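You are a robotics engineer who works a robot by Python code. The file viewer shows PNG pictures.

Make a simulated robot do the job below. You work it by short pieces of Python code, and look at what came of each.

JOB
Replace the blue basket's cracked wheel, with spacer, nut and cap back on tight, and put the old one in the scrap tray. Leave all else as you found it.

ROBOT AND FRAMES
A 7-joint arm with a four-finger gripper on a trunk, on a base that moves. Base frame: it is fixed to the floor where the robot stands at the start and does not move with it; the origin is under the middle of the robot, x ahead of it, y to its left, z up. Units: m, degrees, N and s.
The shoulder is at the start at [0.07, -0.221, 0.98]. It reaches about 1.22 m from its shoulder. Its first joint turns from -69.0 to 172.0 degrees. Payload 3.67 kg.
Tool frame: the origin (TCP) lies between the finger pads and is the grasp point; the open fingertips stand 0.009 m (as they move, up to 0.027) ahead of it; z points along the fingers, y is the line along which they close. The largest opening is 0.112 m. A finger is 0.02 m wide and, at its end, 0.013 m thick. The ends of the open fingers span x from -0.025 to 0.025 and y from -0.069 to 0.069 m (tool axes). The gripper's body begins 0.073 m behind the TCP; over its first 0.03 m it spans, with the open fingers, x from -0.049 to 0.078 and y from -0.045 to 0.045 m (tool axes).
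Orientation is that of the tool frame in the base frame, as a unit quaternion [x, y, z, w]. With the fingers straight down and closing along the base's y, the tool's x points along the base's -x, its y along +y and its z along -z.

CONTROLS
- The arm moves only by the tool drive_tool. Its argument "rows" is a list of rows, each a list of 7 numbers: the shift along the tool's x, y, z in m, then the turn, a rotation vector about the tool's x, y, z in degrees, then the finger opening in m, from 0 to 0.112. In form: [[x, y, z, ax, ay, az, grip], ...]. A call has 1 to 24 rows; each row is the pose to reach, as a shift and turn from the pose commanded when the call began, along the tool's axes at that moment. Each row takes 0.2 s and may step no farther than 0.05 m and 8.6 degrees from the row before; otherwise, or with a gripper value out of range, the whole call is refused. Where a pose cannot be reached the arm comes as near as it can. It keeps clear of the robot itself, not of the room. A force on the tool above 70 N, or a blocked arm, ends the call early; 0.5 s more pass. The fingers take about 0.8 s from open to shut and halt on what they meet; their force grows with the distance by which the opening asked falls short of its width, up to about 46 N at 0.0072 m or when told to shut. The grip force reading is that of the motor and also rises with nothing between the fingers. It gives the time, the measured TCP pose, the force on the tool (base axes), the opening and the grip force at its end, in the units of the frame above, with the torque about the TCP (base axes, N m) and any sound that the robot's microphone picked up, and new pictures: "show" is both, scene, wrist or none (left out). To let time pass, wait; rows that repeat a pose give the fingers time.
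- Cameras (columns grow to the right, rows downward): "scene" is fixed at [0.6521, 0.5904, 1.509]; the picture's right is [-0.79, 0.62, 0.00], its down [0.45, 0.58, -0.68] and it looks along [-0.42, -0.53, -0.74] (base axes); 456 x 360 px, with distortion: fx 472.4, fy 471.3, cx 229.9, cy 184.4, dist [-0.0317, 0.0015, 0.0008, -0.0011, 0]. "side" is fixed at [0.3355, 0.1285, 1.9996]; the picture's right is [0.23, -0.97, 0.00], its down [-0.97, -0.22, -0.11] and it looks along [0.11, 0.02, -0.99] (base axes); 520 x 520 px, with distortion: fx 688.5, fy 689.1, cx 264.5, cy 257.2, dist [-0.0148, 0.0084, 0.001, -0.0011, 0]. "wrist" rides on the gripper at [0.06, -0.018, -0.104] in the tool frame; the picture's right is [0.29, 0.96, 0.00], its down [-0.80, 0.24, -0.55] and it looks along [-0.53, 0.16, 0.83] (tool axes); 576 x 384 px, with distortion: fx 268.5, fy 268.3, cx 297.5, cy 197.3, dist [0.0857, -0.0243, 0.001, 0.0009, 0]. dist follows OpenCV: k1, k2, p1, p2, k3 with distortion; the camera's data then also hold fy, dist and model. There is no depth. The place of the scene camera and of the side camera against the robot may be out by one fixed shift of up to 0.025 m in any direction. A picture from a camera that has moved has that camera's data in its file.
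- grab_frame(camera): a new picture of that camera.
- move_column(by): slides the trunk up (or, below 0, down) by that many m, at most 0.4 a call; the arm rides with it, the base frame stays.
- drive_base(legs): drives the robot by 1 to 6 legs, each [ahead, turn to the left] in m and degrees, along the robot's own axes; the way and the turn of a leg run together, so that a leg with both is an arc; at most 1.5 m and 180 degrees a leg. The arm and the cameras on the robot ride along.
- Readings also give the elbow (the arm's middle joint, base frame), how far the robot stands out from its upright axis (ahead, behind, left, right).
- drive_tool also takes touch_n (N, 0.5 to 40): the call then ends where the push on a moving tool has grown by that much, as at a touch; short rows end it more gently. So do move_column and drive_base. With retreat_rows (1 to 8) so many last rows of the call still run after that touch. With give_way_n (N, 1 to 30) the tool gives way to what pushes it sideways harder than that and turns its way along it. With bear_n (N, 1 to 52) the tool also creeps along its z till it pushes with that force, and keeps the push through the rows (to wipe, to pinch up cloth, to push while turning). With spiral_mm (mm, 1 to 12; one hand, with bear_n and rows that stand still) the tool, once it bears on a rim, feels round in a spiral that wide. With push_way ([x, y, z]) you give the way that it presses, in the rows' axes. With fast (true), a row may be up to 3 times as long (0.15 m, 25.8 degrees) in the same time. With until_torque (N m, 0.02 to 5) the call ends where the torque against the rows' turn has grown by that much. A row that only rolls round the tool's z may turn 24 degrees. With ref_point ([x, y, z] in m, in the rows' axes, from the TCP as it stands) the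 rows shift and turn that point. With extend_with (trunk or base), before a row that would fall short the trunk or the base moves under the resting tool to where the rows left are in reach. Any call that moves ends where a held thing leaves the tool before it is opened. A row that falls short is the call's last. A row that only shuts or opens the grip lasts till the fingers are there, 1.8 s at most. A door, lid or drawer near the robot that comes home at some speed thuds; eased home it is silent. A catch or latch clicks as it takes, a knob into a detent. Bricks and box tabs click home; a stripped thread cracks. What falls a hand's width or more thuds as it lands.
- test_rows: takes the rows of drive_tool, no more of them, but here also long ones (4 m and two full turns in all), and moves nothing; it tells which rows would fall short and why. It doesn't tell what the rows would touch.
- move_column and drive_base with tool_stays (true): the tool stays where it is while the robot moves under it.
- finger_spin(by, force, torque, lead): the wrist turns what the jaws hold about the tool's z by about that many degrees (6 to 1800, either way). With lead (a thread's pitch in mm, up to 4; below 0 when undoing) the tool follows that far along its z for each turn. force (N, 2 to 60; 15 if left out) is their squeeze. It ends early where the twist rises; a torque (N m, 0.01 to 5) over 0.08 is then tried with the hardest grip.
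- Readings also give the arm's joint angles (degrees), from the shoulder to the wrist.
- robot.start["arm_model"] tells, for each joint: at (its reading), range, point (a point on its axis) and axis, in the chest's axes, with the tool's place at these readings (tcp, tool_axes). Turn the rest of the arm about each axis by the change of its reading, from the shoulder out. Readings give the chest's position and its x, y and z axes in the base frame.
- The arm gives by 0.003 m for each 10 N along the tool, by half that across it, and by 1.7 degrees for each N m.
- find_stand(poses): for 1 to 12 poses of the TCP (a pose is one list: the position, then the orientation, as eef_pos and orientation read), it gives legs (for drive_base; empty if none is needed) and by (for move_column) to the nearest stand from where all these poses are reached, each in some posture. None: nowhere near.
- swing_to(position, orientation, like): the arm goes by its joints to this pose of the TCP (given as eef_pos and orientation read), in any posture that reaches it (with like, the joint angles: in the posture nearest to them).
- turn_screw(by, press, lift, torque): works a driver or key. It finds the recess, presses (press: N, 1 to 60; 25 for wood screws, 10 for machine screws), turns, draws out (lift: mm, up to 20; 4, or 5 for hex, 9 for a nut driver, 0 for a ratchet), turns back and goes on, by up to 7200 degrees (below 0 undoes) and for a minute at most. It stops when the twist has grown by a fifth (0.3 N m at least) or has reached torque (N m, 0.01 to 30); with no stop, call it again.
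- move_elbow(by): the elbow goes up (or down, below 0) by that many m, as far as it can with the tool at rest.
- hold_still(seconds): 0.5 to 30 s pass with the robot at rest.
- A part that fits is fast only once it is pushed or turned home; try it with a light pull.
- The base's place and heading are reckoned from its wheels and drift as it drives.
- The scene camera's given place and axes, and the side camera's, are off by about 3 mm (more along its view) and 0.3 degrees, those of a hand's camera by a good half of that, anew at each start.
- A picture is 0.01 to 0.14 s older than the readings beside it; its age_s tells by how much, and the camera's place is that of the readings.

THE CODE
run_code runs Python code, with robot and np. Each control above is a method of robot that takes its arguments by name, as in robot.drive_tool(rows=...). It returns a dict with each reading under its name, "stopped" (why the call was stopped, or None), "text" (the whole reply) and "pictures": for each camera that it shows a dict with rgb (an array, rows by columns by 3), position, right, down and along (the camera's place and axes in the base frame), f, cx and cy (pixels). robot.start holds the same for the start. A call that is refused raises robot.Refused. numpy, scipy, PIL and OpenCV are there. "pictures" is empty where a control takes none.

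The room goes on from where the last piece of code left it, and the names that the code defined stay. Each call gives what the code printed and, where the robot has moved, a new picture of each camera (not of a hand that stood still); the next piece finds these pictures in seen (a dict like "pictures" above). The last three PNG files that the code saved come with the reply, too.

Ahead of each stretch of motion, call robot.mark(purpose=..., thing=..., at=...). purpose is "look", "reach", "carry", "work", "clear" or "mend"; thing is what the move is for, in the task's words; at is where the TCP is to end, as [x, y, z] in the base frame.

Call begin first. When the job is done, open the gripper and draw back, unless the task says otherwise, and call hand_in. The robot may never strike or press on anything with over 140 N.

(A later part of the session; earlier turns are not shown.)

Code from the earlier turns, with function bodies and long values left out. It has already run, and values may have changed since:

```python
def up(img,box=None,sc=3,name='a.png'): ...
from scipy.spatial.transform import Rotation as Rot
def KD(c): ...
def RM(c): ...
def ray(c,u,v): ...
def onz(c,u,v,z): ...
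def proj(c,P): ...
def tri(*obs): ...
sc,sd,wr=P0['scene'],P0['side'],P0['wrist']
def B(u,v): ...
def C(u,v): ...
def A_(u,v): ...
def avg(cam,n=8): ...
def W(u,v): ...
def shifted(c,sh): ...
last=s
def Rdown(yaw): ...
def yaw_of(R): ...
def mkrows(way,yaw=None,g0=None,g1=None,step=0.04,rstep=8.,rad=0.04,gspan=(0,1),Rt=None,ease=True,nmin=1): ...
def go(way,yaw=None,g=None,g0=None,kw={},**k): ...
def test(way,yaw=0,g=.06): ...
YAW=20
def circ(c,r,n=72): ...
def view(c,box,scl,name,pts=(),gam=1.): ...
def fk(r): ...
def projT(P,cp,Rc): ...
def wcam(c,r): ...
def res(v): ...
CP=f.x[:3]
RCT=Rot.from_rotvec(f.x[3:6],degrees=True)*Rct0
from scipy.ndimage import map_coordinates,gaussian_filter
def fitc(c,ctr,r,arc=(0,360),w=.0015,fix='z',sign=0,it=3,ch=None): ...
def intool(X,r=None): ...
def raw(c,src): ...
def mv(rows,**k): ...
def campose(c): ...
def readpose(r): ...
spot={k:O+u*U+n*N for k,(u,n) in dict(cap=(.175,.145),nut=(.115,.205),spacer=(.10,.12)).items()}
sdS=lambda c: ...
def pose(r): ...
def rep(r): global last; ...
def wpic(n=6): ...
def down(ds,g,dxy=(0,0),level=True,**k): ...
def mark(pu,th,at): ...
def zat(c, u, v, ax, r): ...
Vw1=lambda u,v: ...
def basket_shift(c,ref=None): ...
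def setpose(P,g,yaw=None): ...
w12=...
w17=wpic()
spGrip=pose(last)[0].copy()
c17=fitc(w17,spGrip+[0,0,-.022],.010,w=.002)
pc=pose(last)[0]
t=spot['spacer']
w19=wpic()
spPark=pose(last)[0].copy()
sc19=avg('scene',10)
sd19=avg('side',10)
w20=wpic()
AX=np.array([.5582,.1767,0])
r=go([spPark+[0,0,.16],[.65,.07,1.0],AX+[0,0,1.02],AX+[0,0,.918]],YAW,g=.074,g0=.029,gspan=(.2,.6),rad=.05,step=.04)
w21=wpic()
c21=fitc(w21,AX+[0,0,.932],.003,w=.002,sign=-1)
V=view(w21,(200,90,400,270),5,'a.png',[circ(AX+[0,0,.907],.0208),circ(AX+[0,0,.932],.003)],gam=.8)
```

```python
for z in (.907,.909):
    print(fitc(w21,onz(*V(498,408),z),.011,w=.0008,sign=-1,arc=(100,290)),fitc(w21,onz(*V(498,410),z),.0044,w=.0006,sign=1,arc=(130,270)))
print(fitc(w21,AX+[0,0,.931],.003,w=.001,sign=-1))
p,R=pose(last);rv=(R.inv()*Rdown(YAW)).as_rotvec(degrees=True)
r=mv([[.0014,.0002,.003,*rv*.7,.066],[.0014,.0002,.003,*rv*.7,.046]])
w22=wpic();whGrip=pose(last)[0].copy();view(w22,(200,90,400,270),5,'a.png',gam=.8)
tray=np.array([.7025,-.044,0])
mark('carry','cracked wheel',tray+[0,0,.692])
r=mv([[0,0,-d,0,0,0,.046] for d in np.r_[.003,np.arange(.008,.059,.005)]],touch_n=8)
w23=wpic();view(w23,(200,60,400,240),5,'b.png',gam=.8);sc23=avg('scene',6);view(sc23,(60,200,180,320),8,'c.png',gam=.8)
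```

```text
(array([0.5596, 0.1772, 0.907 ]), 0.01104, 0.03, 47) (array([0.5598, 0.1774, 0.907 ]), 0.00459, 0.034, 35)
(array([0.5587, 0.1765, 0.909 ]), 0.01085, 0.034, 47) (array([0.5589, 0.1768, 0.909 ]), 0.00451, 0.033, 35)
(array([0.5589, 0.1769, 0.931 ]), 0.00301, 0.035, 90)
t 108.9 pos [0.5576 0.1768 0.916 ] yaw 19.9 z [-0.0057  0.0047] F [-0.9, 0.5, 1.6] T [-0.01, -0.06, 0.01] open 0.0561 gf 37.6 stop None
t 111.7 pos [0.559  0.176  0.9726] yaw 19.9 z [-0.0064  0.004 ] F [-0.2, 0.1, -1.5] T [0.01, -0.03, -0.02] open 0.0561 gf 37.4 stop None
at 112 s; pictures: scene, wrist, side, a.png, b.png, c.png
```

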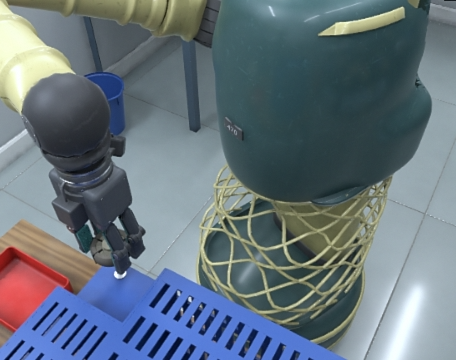

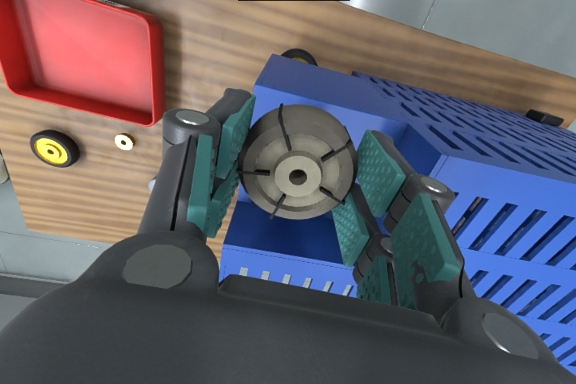

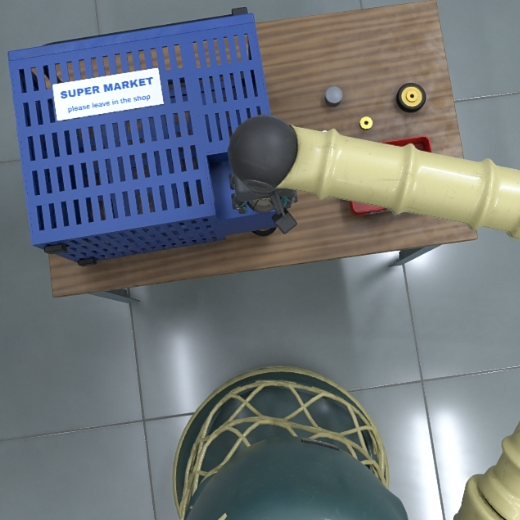

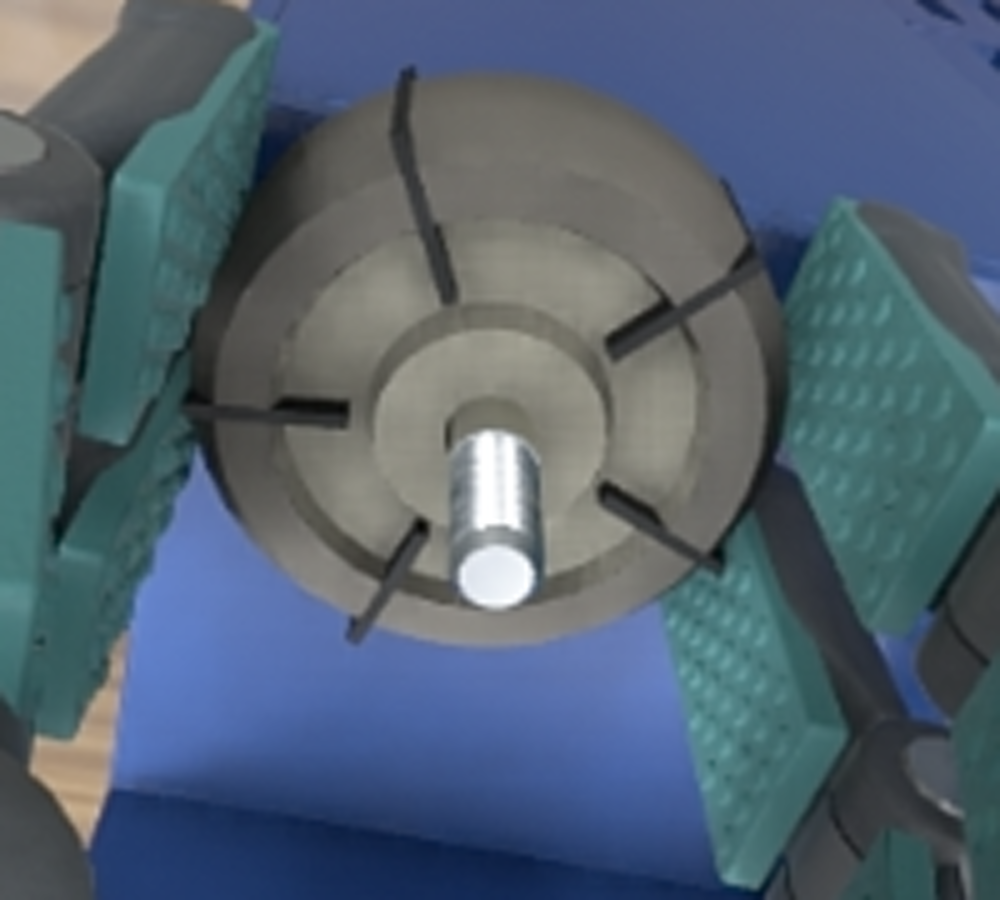

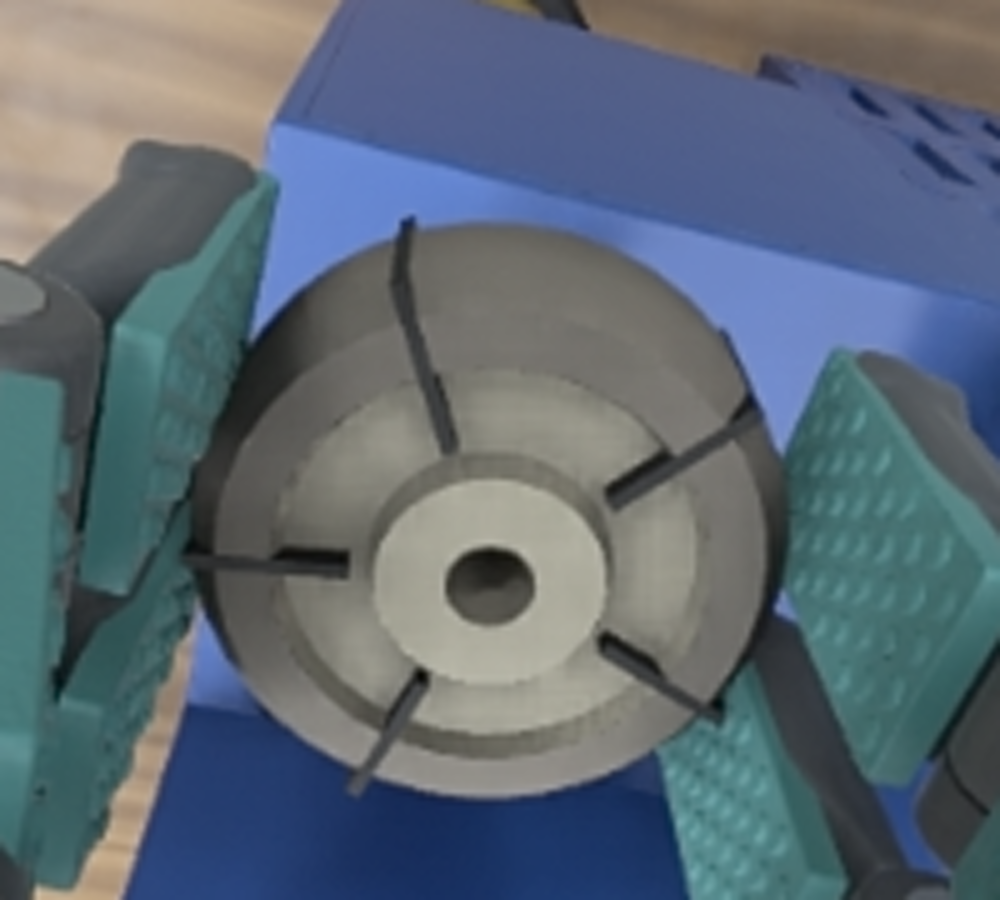

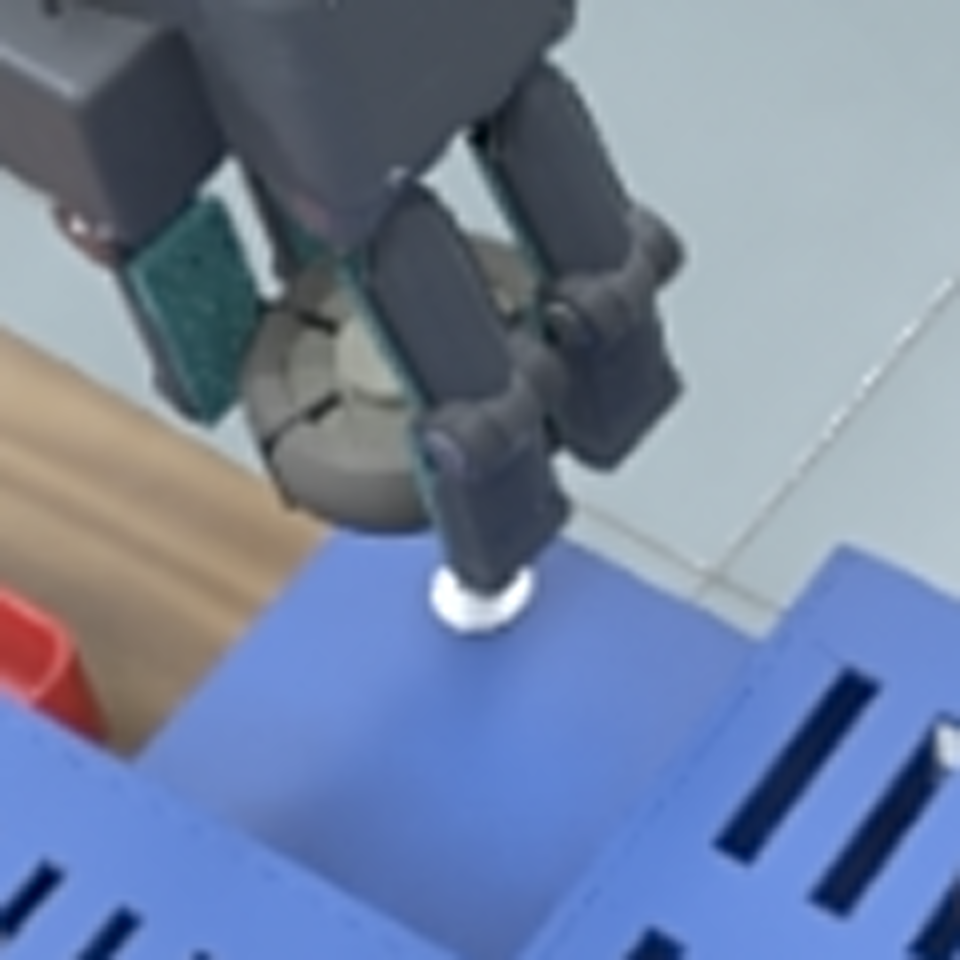

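```python
pc=pose(last)[0]
r=go([[pc[0],pc[1],1.02],[.63,.03,1.0],tray+[0,0,.84],tray+[0,0,.708]],YAW,g=.046,rad=.05,step=.045)
r=down([.004,.008,.011,.013,.015,.017,.019,.021,.023,.025],.046,touch_n=3,level=False)
w24=wpic();sc24=avg('scene',10);sd24=avg('side',10);basket_shift(sd24)
Vsc=view(sdS(sc24),(90,235,155,300),14,'b.png',gam=.8);Vsd=view(sdS(sd24),(235,173,295,233),14,'c.png',gam=.8)
Vn=view(w12,(25,105,185,235),6,'a.png',gam=.7)
```

```text
t 114.9 pos [ 0.7032 -0.0438  0.7083] yaw 20.0 z [ 0.0064 -0.0044] F [-0.2, -0.9, -0.9] T [0.01, 0.01, -0.01] open 0.0561 gf 37.4 stop None
t 117.0 pos [ 0.7017 -0.0442  0.6911] yaw 19.8 z [ 0.0054 -0.0024] F [-1.4, -0.7, 0.3] T [0.01, 0.0, 0.0] open 0.0561 gf 37.3 stop stopped in row 8: the force on the tool changed by as much as was asked; the commanded pose now lies on the row's line, as far along as the tool got
    {'stopped in row 8': "the force on the tool changed by as much as was asked; the commanded pose now lies on the row's line, as far along as the tool got"}
cc 0.996 rot 1.54 shift axle,centre,corners mm [array([10.4, -5.1]), array([ 4.9, -3.5]), array([-1.6, -1.6]), array([ 1.1, -9.2]), array([8.9, 2.5])]
at 117 s; pictures: scene, wrist, side, b.png, c.png, a.png
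```

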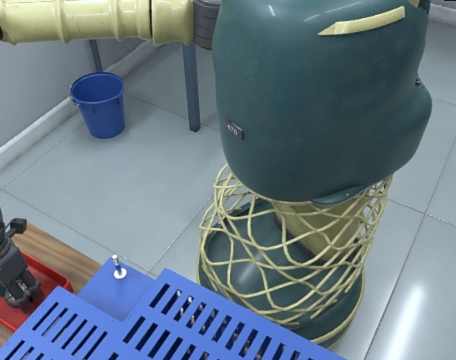

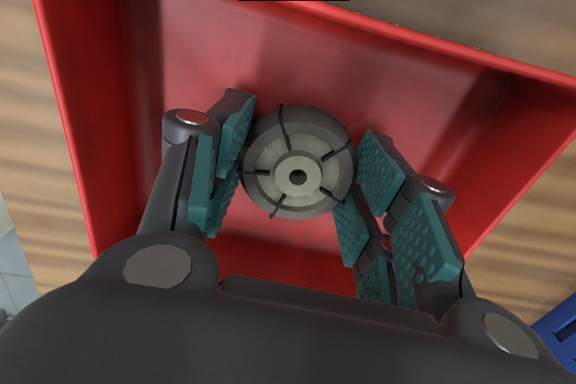

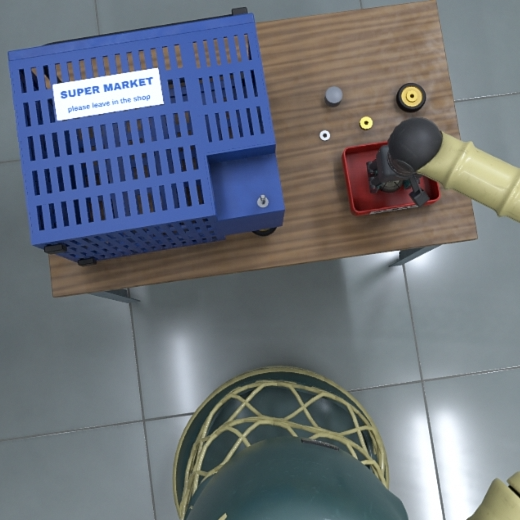

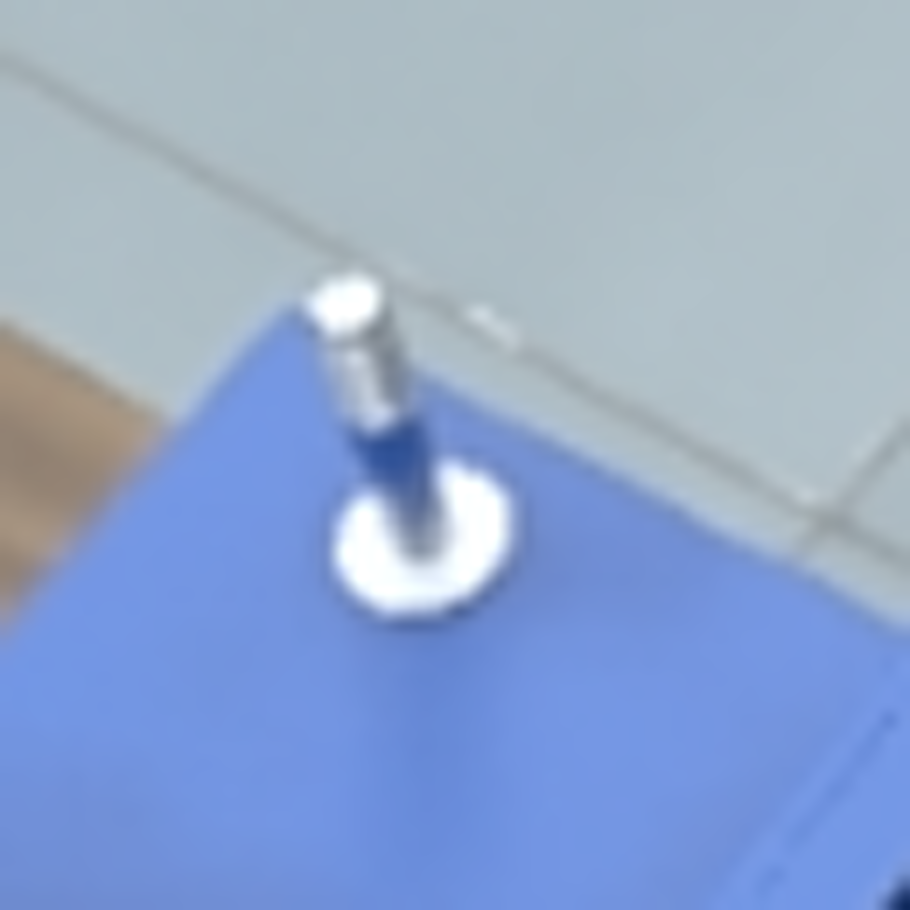

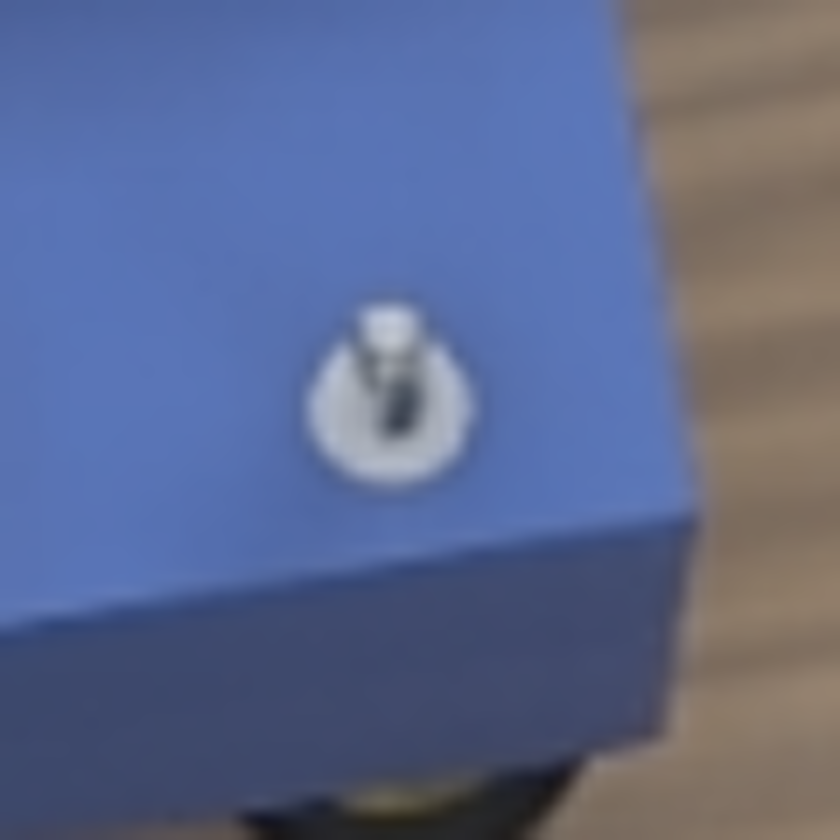

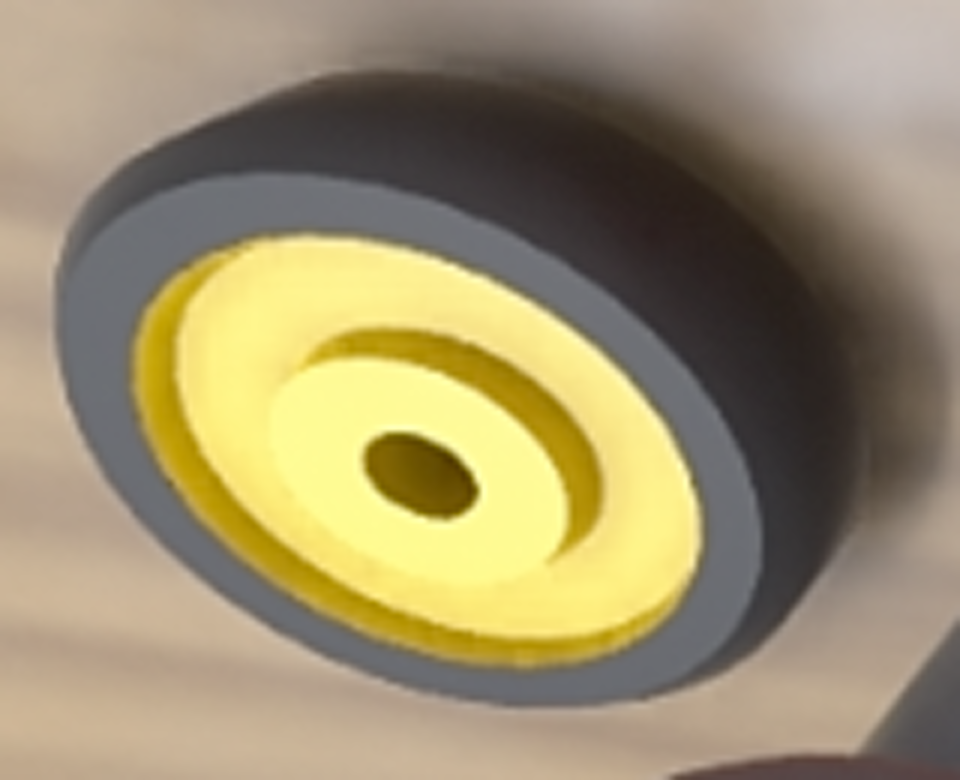

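```python
print('axle base',tri(Vsc(423,540),Vsd(391,408)),'tip',tri(Vsc(347,303),Vsd(389,325)))
nw=fitc(w12,onz(*Vn(421,476),.683),.0045,w=.001,sign=1);print(nw)
print(tri(Vn(421,476),(sdS(sd),380+447/14-.5,70+364/14-.5)))
NW=nw[0]*[1,1,0]
assert np.linalg.norm(NW[:2]-[.871,-.054])<.005
pc=pose(last)[0]
mark('clear','cracked wheel',pc)
mv([[0,0,0,0,0,0,.076]])
mark('reach','new wheel',NW+[0,0,.69])
r=go([[pc[0],pc[1],.785],NW+[0,0,.785],NW+[0,0,.695]],YAW,g=.076,rad=.045,step=.03)
w25=wpic()
c25=fitc(w25,NW+[0,0,.683],.0045,w=.003,sign=1);print(c25,intool(c25[0]))
V=view(w25,(200,90,400,270),5,'a.png',[circ(c25[0],.0045)],gam=.8)
```

```text
axle base (array([0.5594, 0.1764, 0.8824]), [0.0004, 0.0004]) tip (array([0.5597, 0.1767, 0.9289]), [0.0002, 0.0002])
(array([ 0.87  , -0.0528,  0.683 ]), 0.00415, 0.044, 90)
(array([ 0.8706, -0.0529,  0.6824]), [0.0, 0.0])
t 117.5 pos [ 0.7019 -0.0446  0.6908] yaw 19.8 z [ 0.0049 -0.002 ] F [-0.6, 0.3, -0.3] T [0.01, -0.01, -0.05] open 0.0754 gf 0.1 stop None
    {'mean force': [-0.29, 0.62, 0.27]}
t 120.6 pos [ 0.8707 -0.0515  0.6941] yaw 20.0 z [ 0.0014 -0.0001] F [-0.7, -0.7, -0.4] T [-0.01, 0.0, -0.02] open 0.0754 gf 0.0 stop None
(array([ 0.871 , -0.0547,  0.683 ]), 0.00415, 0.023, 90) [ 0.0008 -0.003   0.0111]
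at 121 s; pictures: scene, wrist, side, a.png
```

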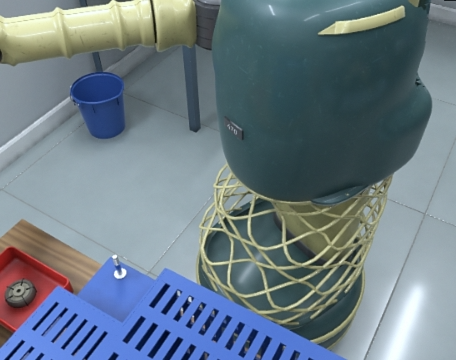

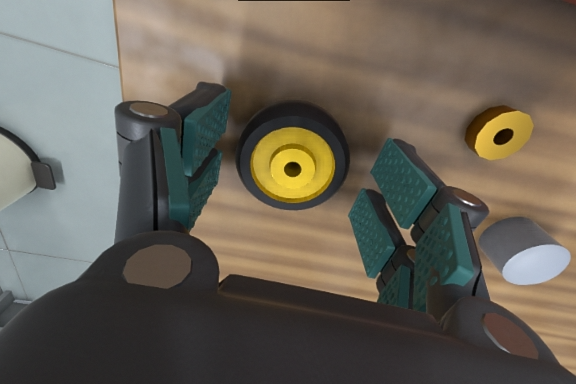

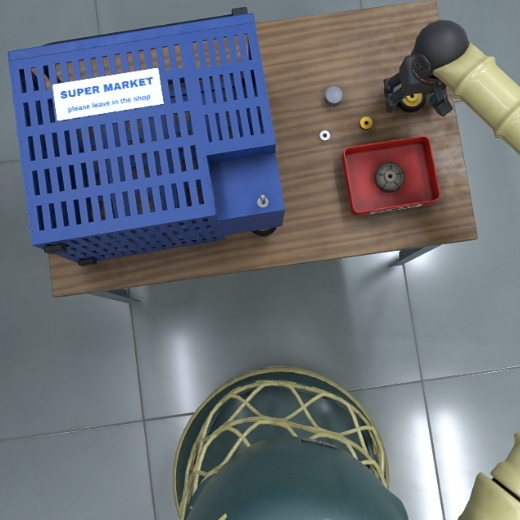

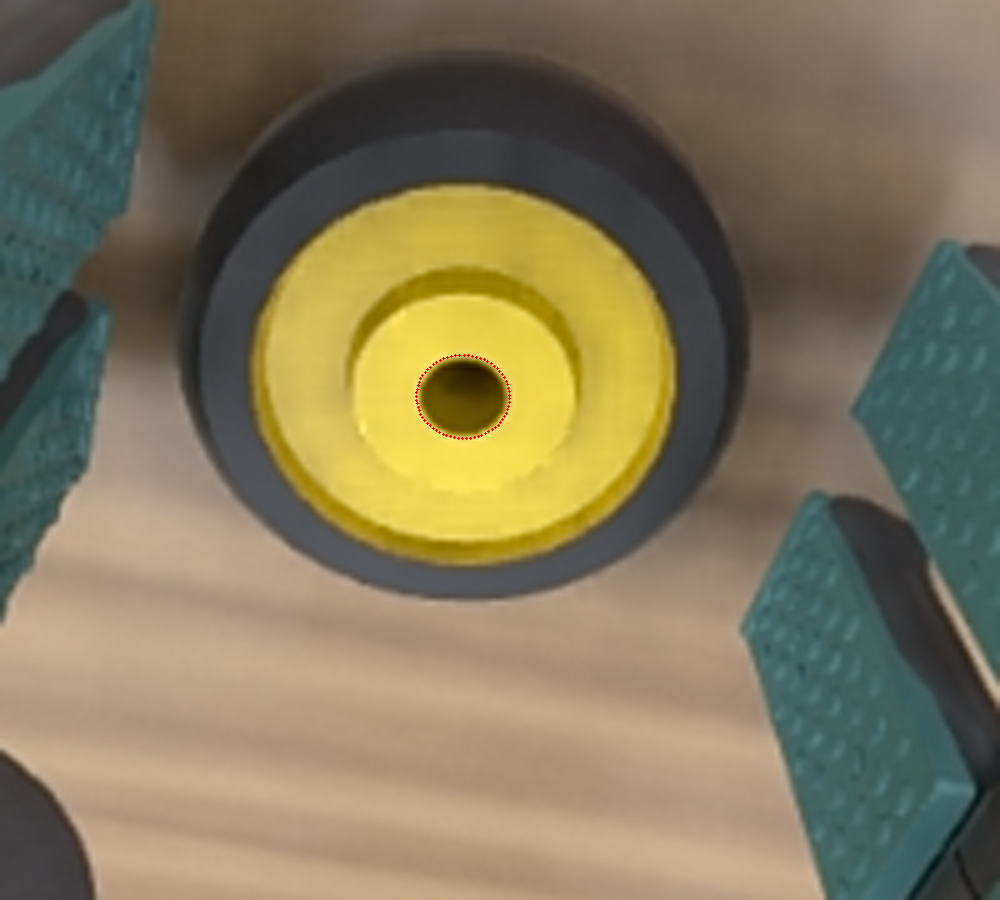

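```python
def toolcam(c):
    c=dict(c);c['position']=CP*[-1,1,-1];M=(Rot.from_quat([0,1,0,0])*RCT).as_matrix();c['right'],c['down'],c['along']=M.T;return c
FL=np.array([-1,1,-1.])
def fitT(c,ctr,r,**k):
    o=fitc(toolcam(c),np.array(ctr)*FL,r,**k);return (o[0]*FL,*o[1:])
print('old hub',fitT(w23,[0,0,.0075],.011,w=.0015,sign=-1),'old face',fitT(w23,[0,0,.0075],.026,w=.001,arc=(-80,80)))
for z in (.011,.012,.013): print('new hub',fitT(w25,[.0005,-.003,z],.011,w=.0012,sign=-1),'ring',fitT(w25,[.0005,-.003,z],.0208,w=.0015,sign=-1))
r=mv([[.0004,-.0028,.003,0,0,0,.068],[.0004,-.0028,.003,0,0,0,.046]])
w26=wpic();nwGrip=pose(last)[0].copy()
for z in (.008,.009,.010): print('new hub',fitT(w26,[0,0,z],.011,w=.0015,sign=-1),'ring',fitT(w26,[0,0,z],.0208,w=.0015,sign=-1))
V=view(w26,(200,90,400,270),5,'a.png',gam=.8)
```

```text
old hub (array([-0.0006,  0.0001,  0.0075]), 0.01108, 0.055, 88) old face (array([-0.0005, -0.0003,  0.0075]), 0.02571, 0.051, 35)
new hub (array([ 0.0009, -0.003 ,  0.011 ]), 0.01068, 0.06, 90) ring (array([ 0.0014, -0.0031,  0.011 ]), 0.02019, 0.039, 90)
new hub (array([ 0.0004, -0.0029,  0.012 ]), 0.01078, 0.054, 90) ring (array([ 0.0009, -0.003 ,  0.012 ]), 0.02036, 0.039, 90)
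new hub (array([-0.0001, -0.0028,  0.013 ]), 0.01087, 0.06, 90) ring (array([ 0.0004, -0.0029,  0.013 ]), 0.02054, 0.038, 90)
t 121.3 pos [ 0.8725 -0.0533  0.6932] yaw 20.2 z [0.0009 0.0012] F [-0.1, 0.9, 0.8] T [0.02, 0.03, 0.02] open 0.0561 gf 42.5 stop None
new hub (array([ 0.0014, -0.0008,  0.008 ]), 0.01057, 0.039, 89) ring (array([ 0.0003, -0.0003,  0.008 ]), 0.0215, 0.223, 69)
new hub (array([ 0.0009, -0.0007,  0.009 ]), 0.01066, 0.038, 89) ring (array([ 0.0014, -0.0009,  0.009 ]), 0.02013, 0.054, 90)
new hub (array([ 0.0004, -0.0005,  0.01  ]), 0.01075, 0.042, 89) ring (array([ 0.0009, -0.0007,  0.01  ]), 0.0203, 0.055, 90)
at 121 s; pictures: scene, wrist, side, a.png
```

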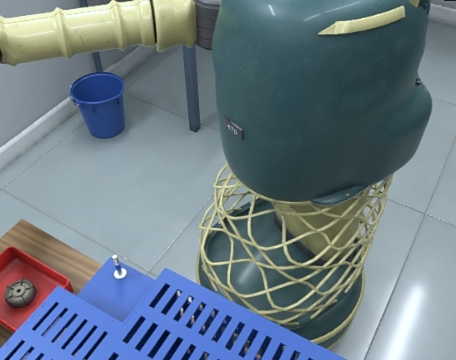

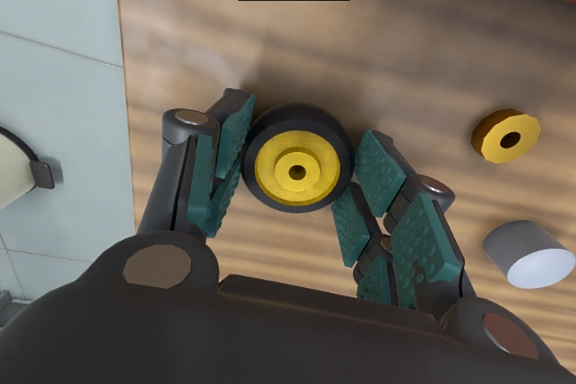

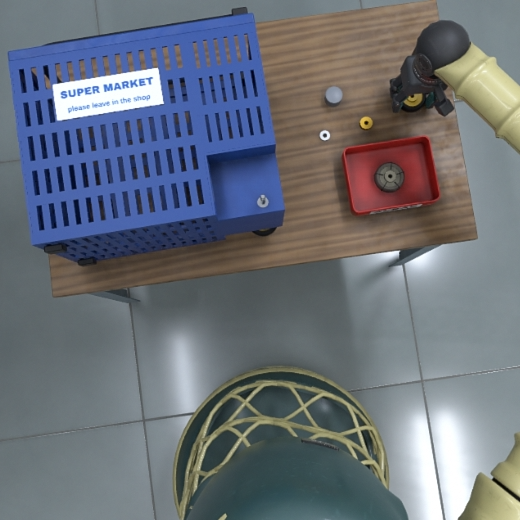

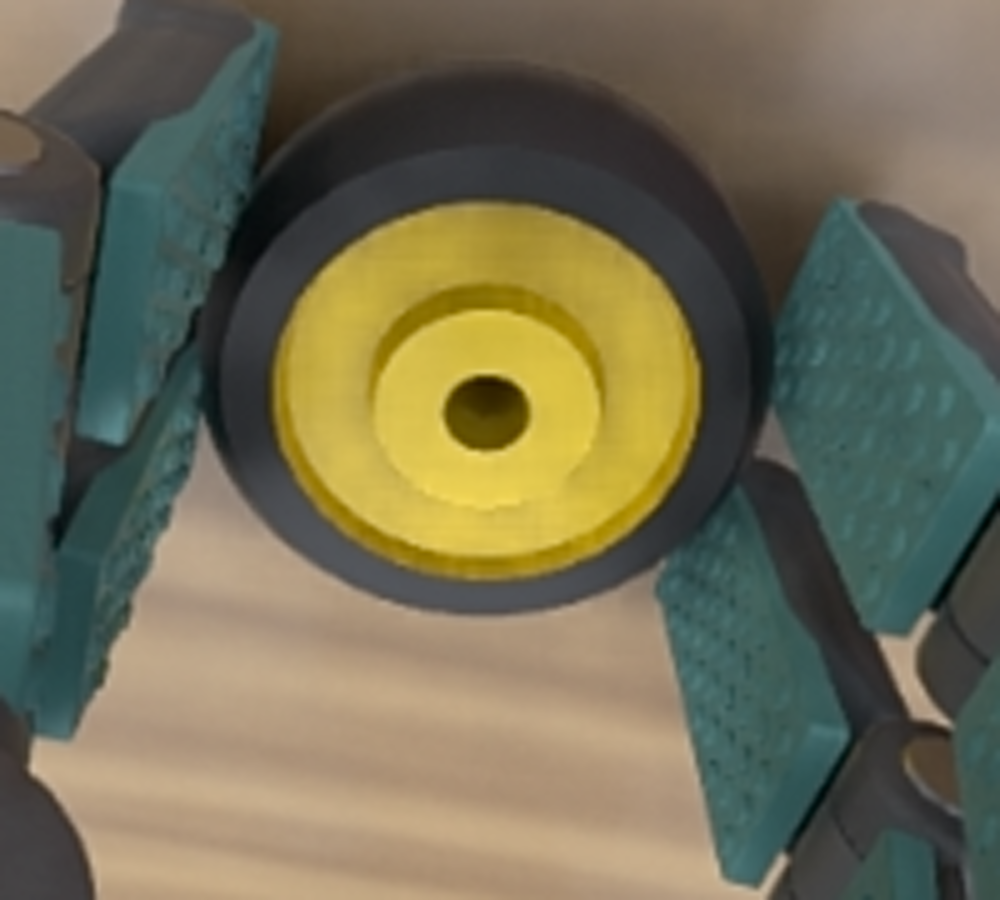

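```python
def edgefit(c,P0_,dirv,t0,t1,w=.003,z=None):
    img=c['rgb'].astype(float);dirv=np.array(dirv);nrm=np.array([-dirv[1],dirv[0],0]);E=[]
    for t in np.linspace(t0,t1,20):
        ss=np.linspace(-w,w,121);uv=proj(c,P0_+t*dirv+ss[:,None]*nrm)
        I=np.array([map_coordinates(img[...,k],[uv[:,1],uv[:,0]],order=3,prefilter=False) for k in range(3)])
        g=np.linalg.norm(np.gradient(I,axis=1),axis=0);E.append(ss[np.argmax(g)])
    return np.median(E),np.std(E),nrm
BA=np.radians(20.5+1.54)
def corner(c,ax,ang=None):
    ang=BA if ang is None else ang
    u=np.array([np.cos(ang),np.sin(ang),0]);v=np.array([-u[1],u[0],0]);P=np.array([ax[0],ax[1],.882])-.0215*u-.0345*v
    for w in (.005,.002):
        e,s1,n=edgefit(c,P,v,.002,.010,w);P=P+e*n
        e,s2,n=edgefit(c,P,u,.0015,.006,w);P=P+e*n
    return P,round(s1*1000,2),round(s2*1000,2)
print(onz(w21,200+212/5,90+62/5,.882)-AX)
for nm in 'w15 w16 w17 w18 w21 w22 w23'.split():
    c=globals()[nm];k=corner(c,AX);P,Rr=campose(c)
    print(nm,k,'tool(0.03)-corner',(P+Rr.apply([0,0,.03])-k[0])[:2], 'tip-corner',(fitc(c,AX+[0,0,.931],.003,w=.0015,sign=-1)[0]-k[0])[:2] if nm not in('w18','w23') else '')
AX=np.array([.5585,.1768,0])
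pc=pose(last)[0]
mark('carry','new wheel',AX+[0,0,.92])
r=go([[pc[0],pc[1],.82],[.67,.03,1.0],AX+[0,0,1.035],AX+[0,0,.976]],YAW,g=.046,rad=.05,step=.04)
w27=wpic();k=corner(w27,AX);P,Rr=campose(w27);print(k,'tool(0.03)-corner',(P+Rr.apply([0,0,.03])-k[0])[:2])
print('new hub',fitT(w27,[0,0,.0115],.011,w=.0015,sign=-1))
view(w27,(200,40,400,230),5,'a.png',[k[0]],gam=.8);view(w21,(200,40,400,230),5,'b.png',[corner(w21,AX)[0]],gam=.8)
sc27=avg('scene',6);view(sc27,(60,200,180,320),8,'c.png',gam=.8)
```

```text
[-0.0026 -0.0379  0.882 ]
w15 (array([0.555 , 0.1376, 0.882 ]), np.float64(0.05), np.float64(0.25)) tool(0.03)-corner [0.0041 0.0396] tip-corner [0.003  0.0385]
w16 (array([0.5547, 0.1383, 0.882 ]), np.float64(0.81), np.float64(0.08)) tool(0.03)-corner [0.0044 0.0392] tip-corner [0.0042 0.0391]
w17 (array([0.5549, 0.1379, 0.882 ]), np.float64(0.04), np.float64(0.06)) tool(0.03)-corner [0.0025 0.0389] tip-corner [0.0031 0.0388]
w18 (array([0.5555, 0.1377, 0.882 ]), np.float64(0.06), np.float64(0.06)) tool(0.03)-corner [0.0037 0.0391] tip-corner 
w21 (array([0.5557, 0.1384, 0.882 ]), np.float64(0.92), np.float64(0.08)) tool(0.03)-corner [0.0046 0.0383] tip-corner [0.0033 0.0385]
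w22 (array([0.5468, 0.1387, 0.882 ]), np.float64(1.4), np.float64(0.93)) tool(0.03)-corner [0.0107 0.0383] tip-corner [0.0115 0.039 ]
w23 (array([0.5566, 0.1382, 0.882 ]), np.float64(0.05), np.float64(0.45)) tool(0.03)-corner [0.0023 0.038 ] tip-corner 
t 125.4 pos [0.5577 0.1762 0.9747] yaw 20.1 z [-0.0044  0.0024] F [0.4, 0.1, -1.1] T [-0.01, 0.02, 0.01] open 0.0561 gf 42.2 stop None
(array([0.5551, 0.1379, 0.882 ]), np.float64(0.05), np.float64(0.18)) tool(0.03)-corner [0.0025 0.0384]
new hub (array([-0.0004, -0.0003,  0.0115]), 0.01089, 0.042, 89)
at 125 s; pictures: scene, wrist, side, a.png, b.png, c.png
```

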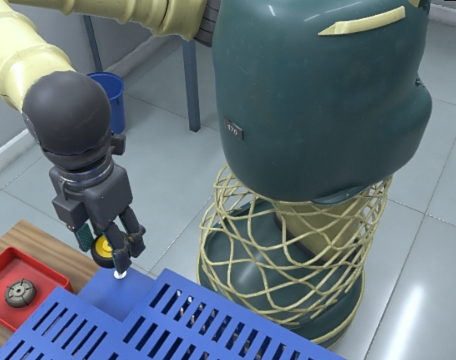

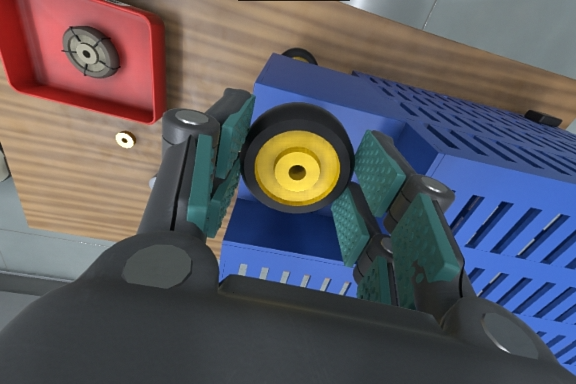

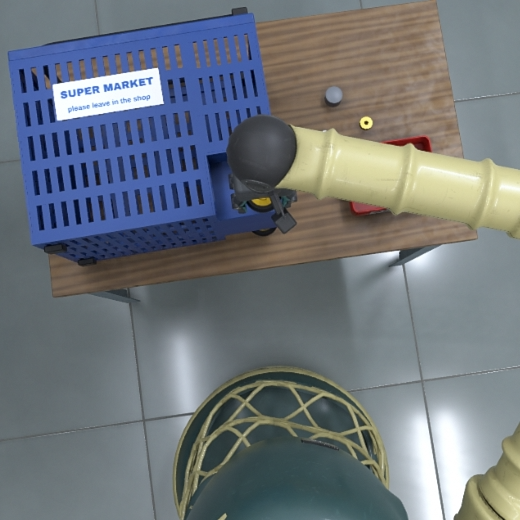

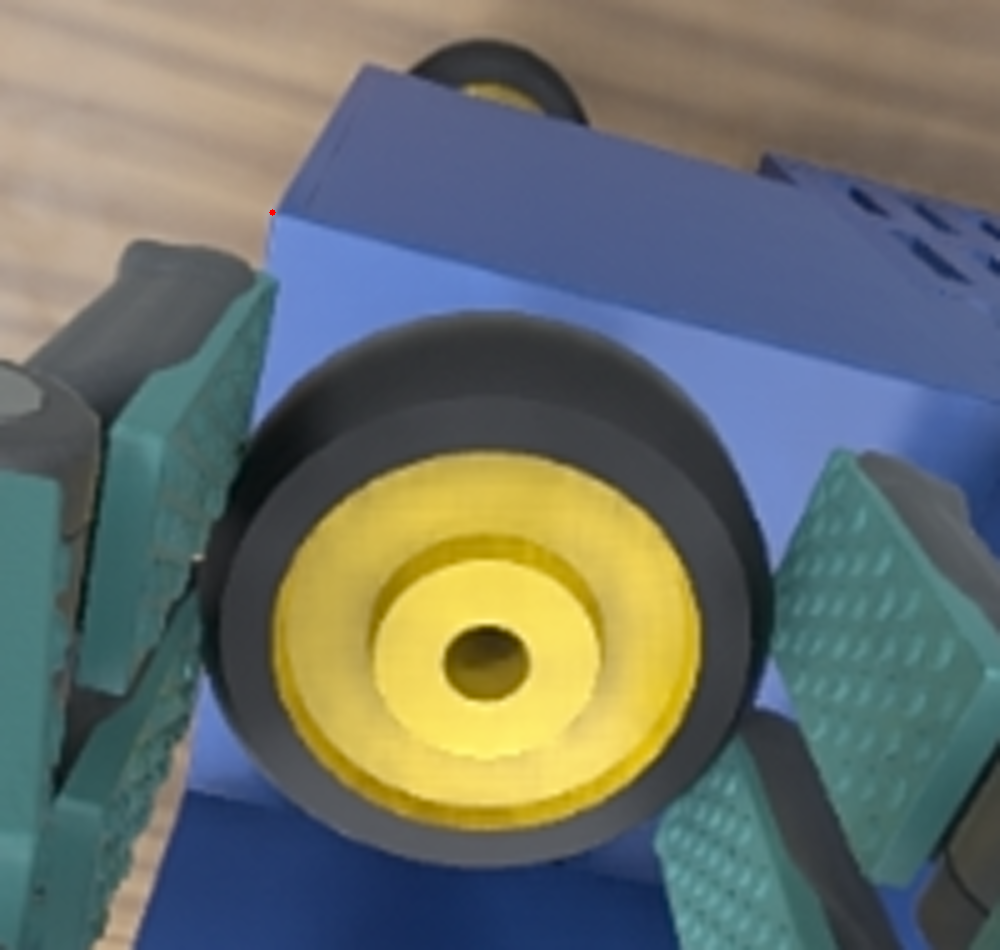

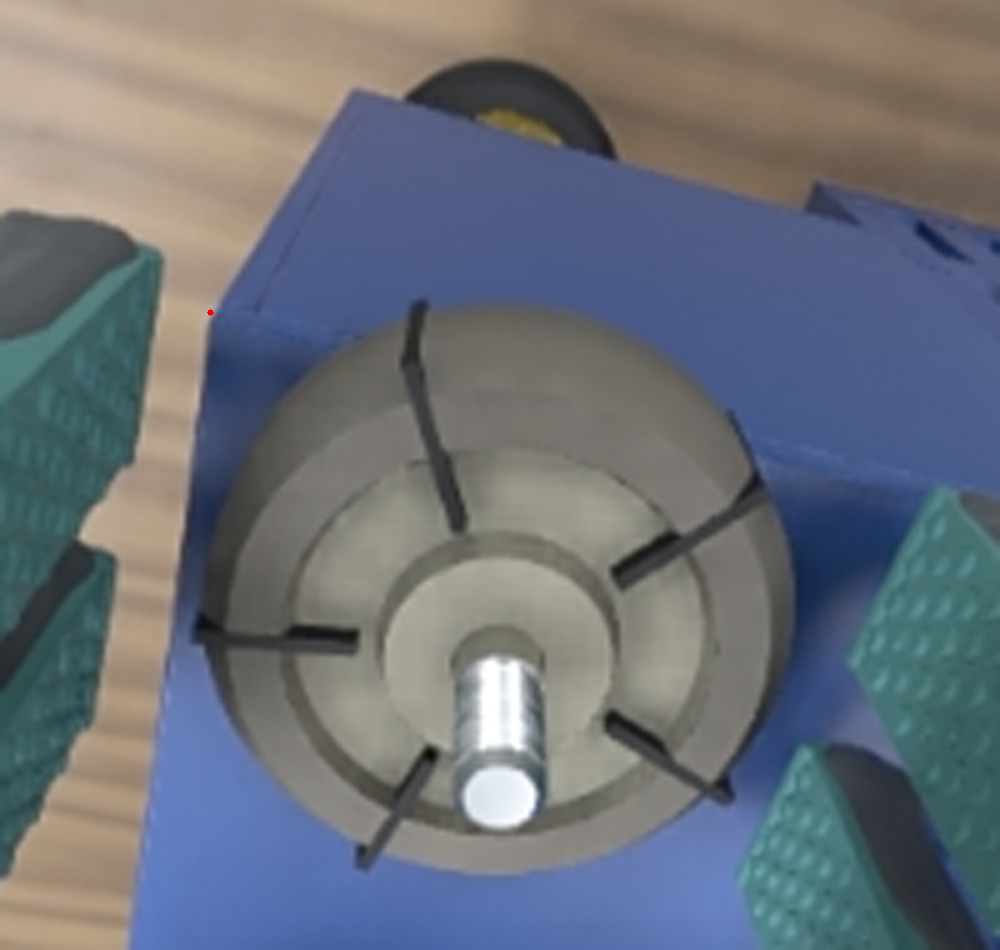

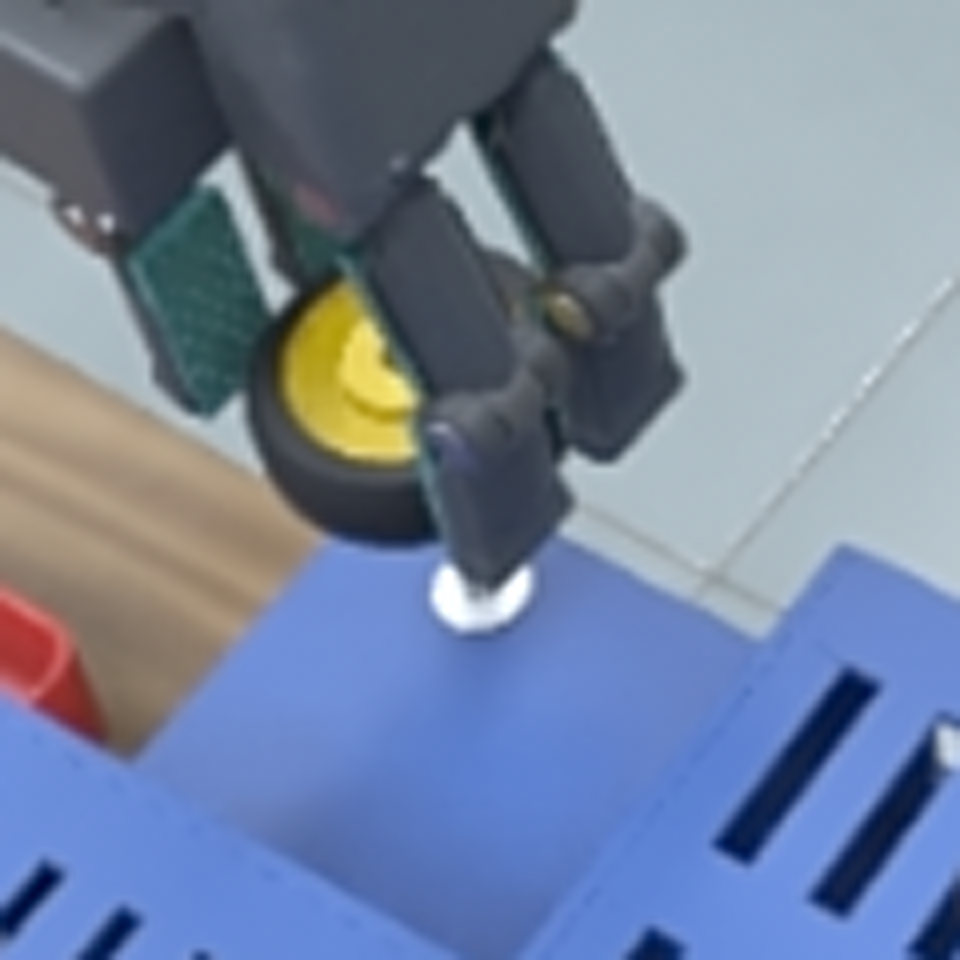

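```python
r=down([.003,.006,.008,.010,.013,.017,.022,.027,.032,.037,.042,.047,.051,.053,.055,.057,.059],.046,dxy=(.0002,.0004),level=False,touch_n=6)
w28=wpic();print('new hub',fitT(w28,[0,0,.0115],.011,w=.0015,sign=-1))
view(w28,(200,90,400,270),5,'a.png',gam=.8)
sc28=avg('scene',6);view(sc28,(60,200,180,320),8,'c.png',gam=.8);basket_shift(avg('side',3))
```

```text
t 127.9 pos [0.5579 0.1762 0.9485] yaw 20.2 z [-0.0034  0.0007] F [-0.8, 1.3, 1.4] T [0.04, 0.02, 0.01] open 0.0561 gf 42.1 stop stopped in row 10: the force on the tool changed by as much as was asked; the commanded pose now lies on the row's line, as far along as the tool got
    {'stopped in row 10': "the force on the tool changed by as much as was asked; the commanded pose now lies on the row's line, as far along as the tool got"}
new hub (array([-0.0004, -0.0003,  0.0115]), 0.01089, 0.04, 89)
cc 0.996 rot 1.55 shift axle,centre,corners mm [array([10.4, -5.1]), array([ 4.9, -3.5]), array([-1.6, -1.6]), array([ 1.1, -9.2]), array([8.9, 2.6])]
at 128 s; pictures: scene, wrist, side, a.png, c.png
```

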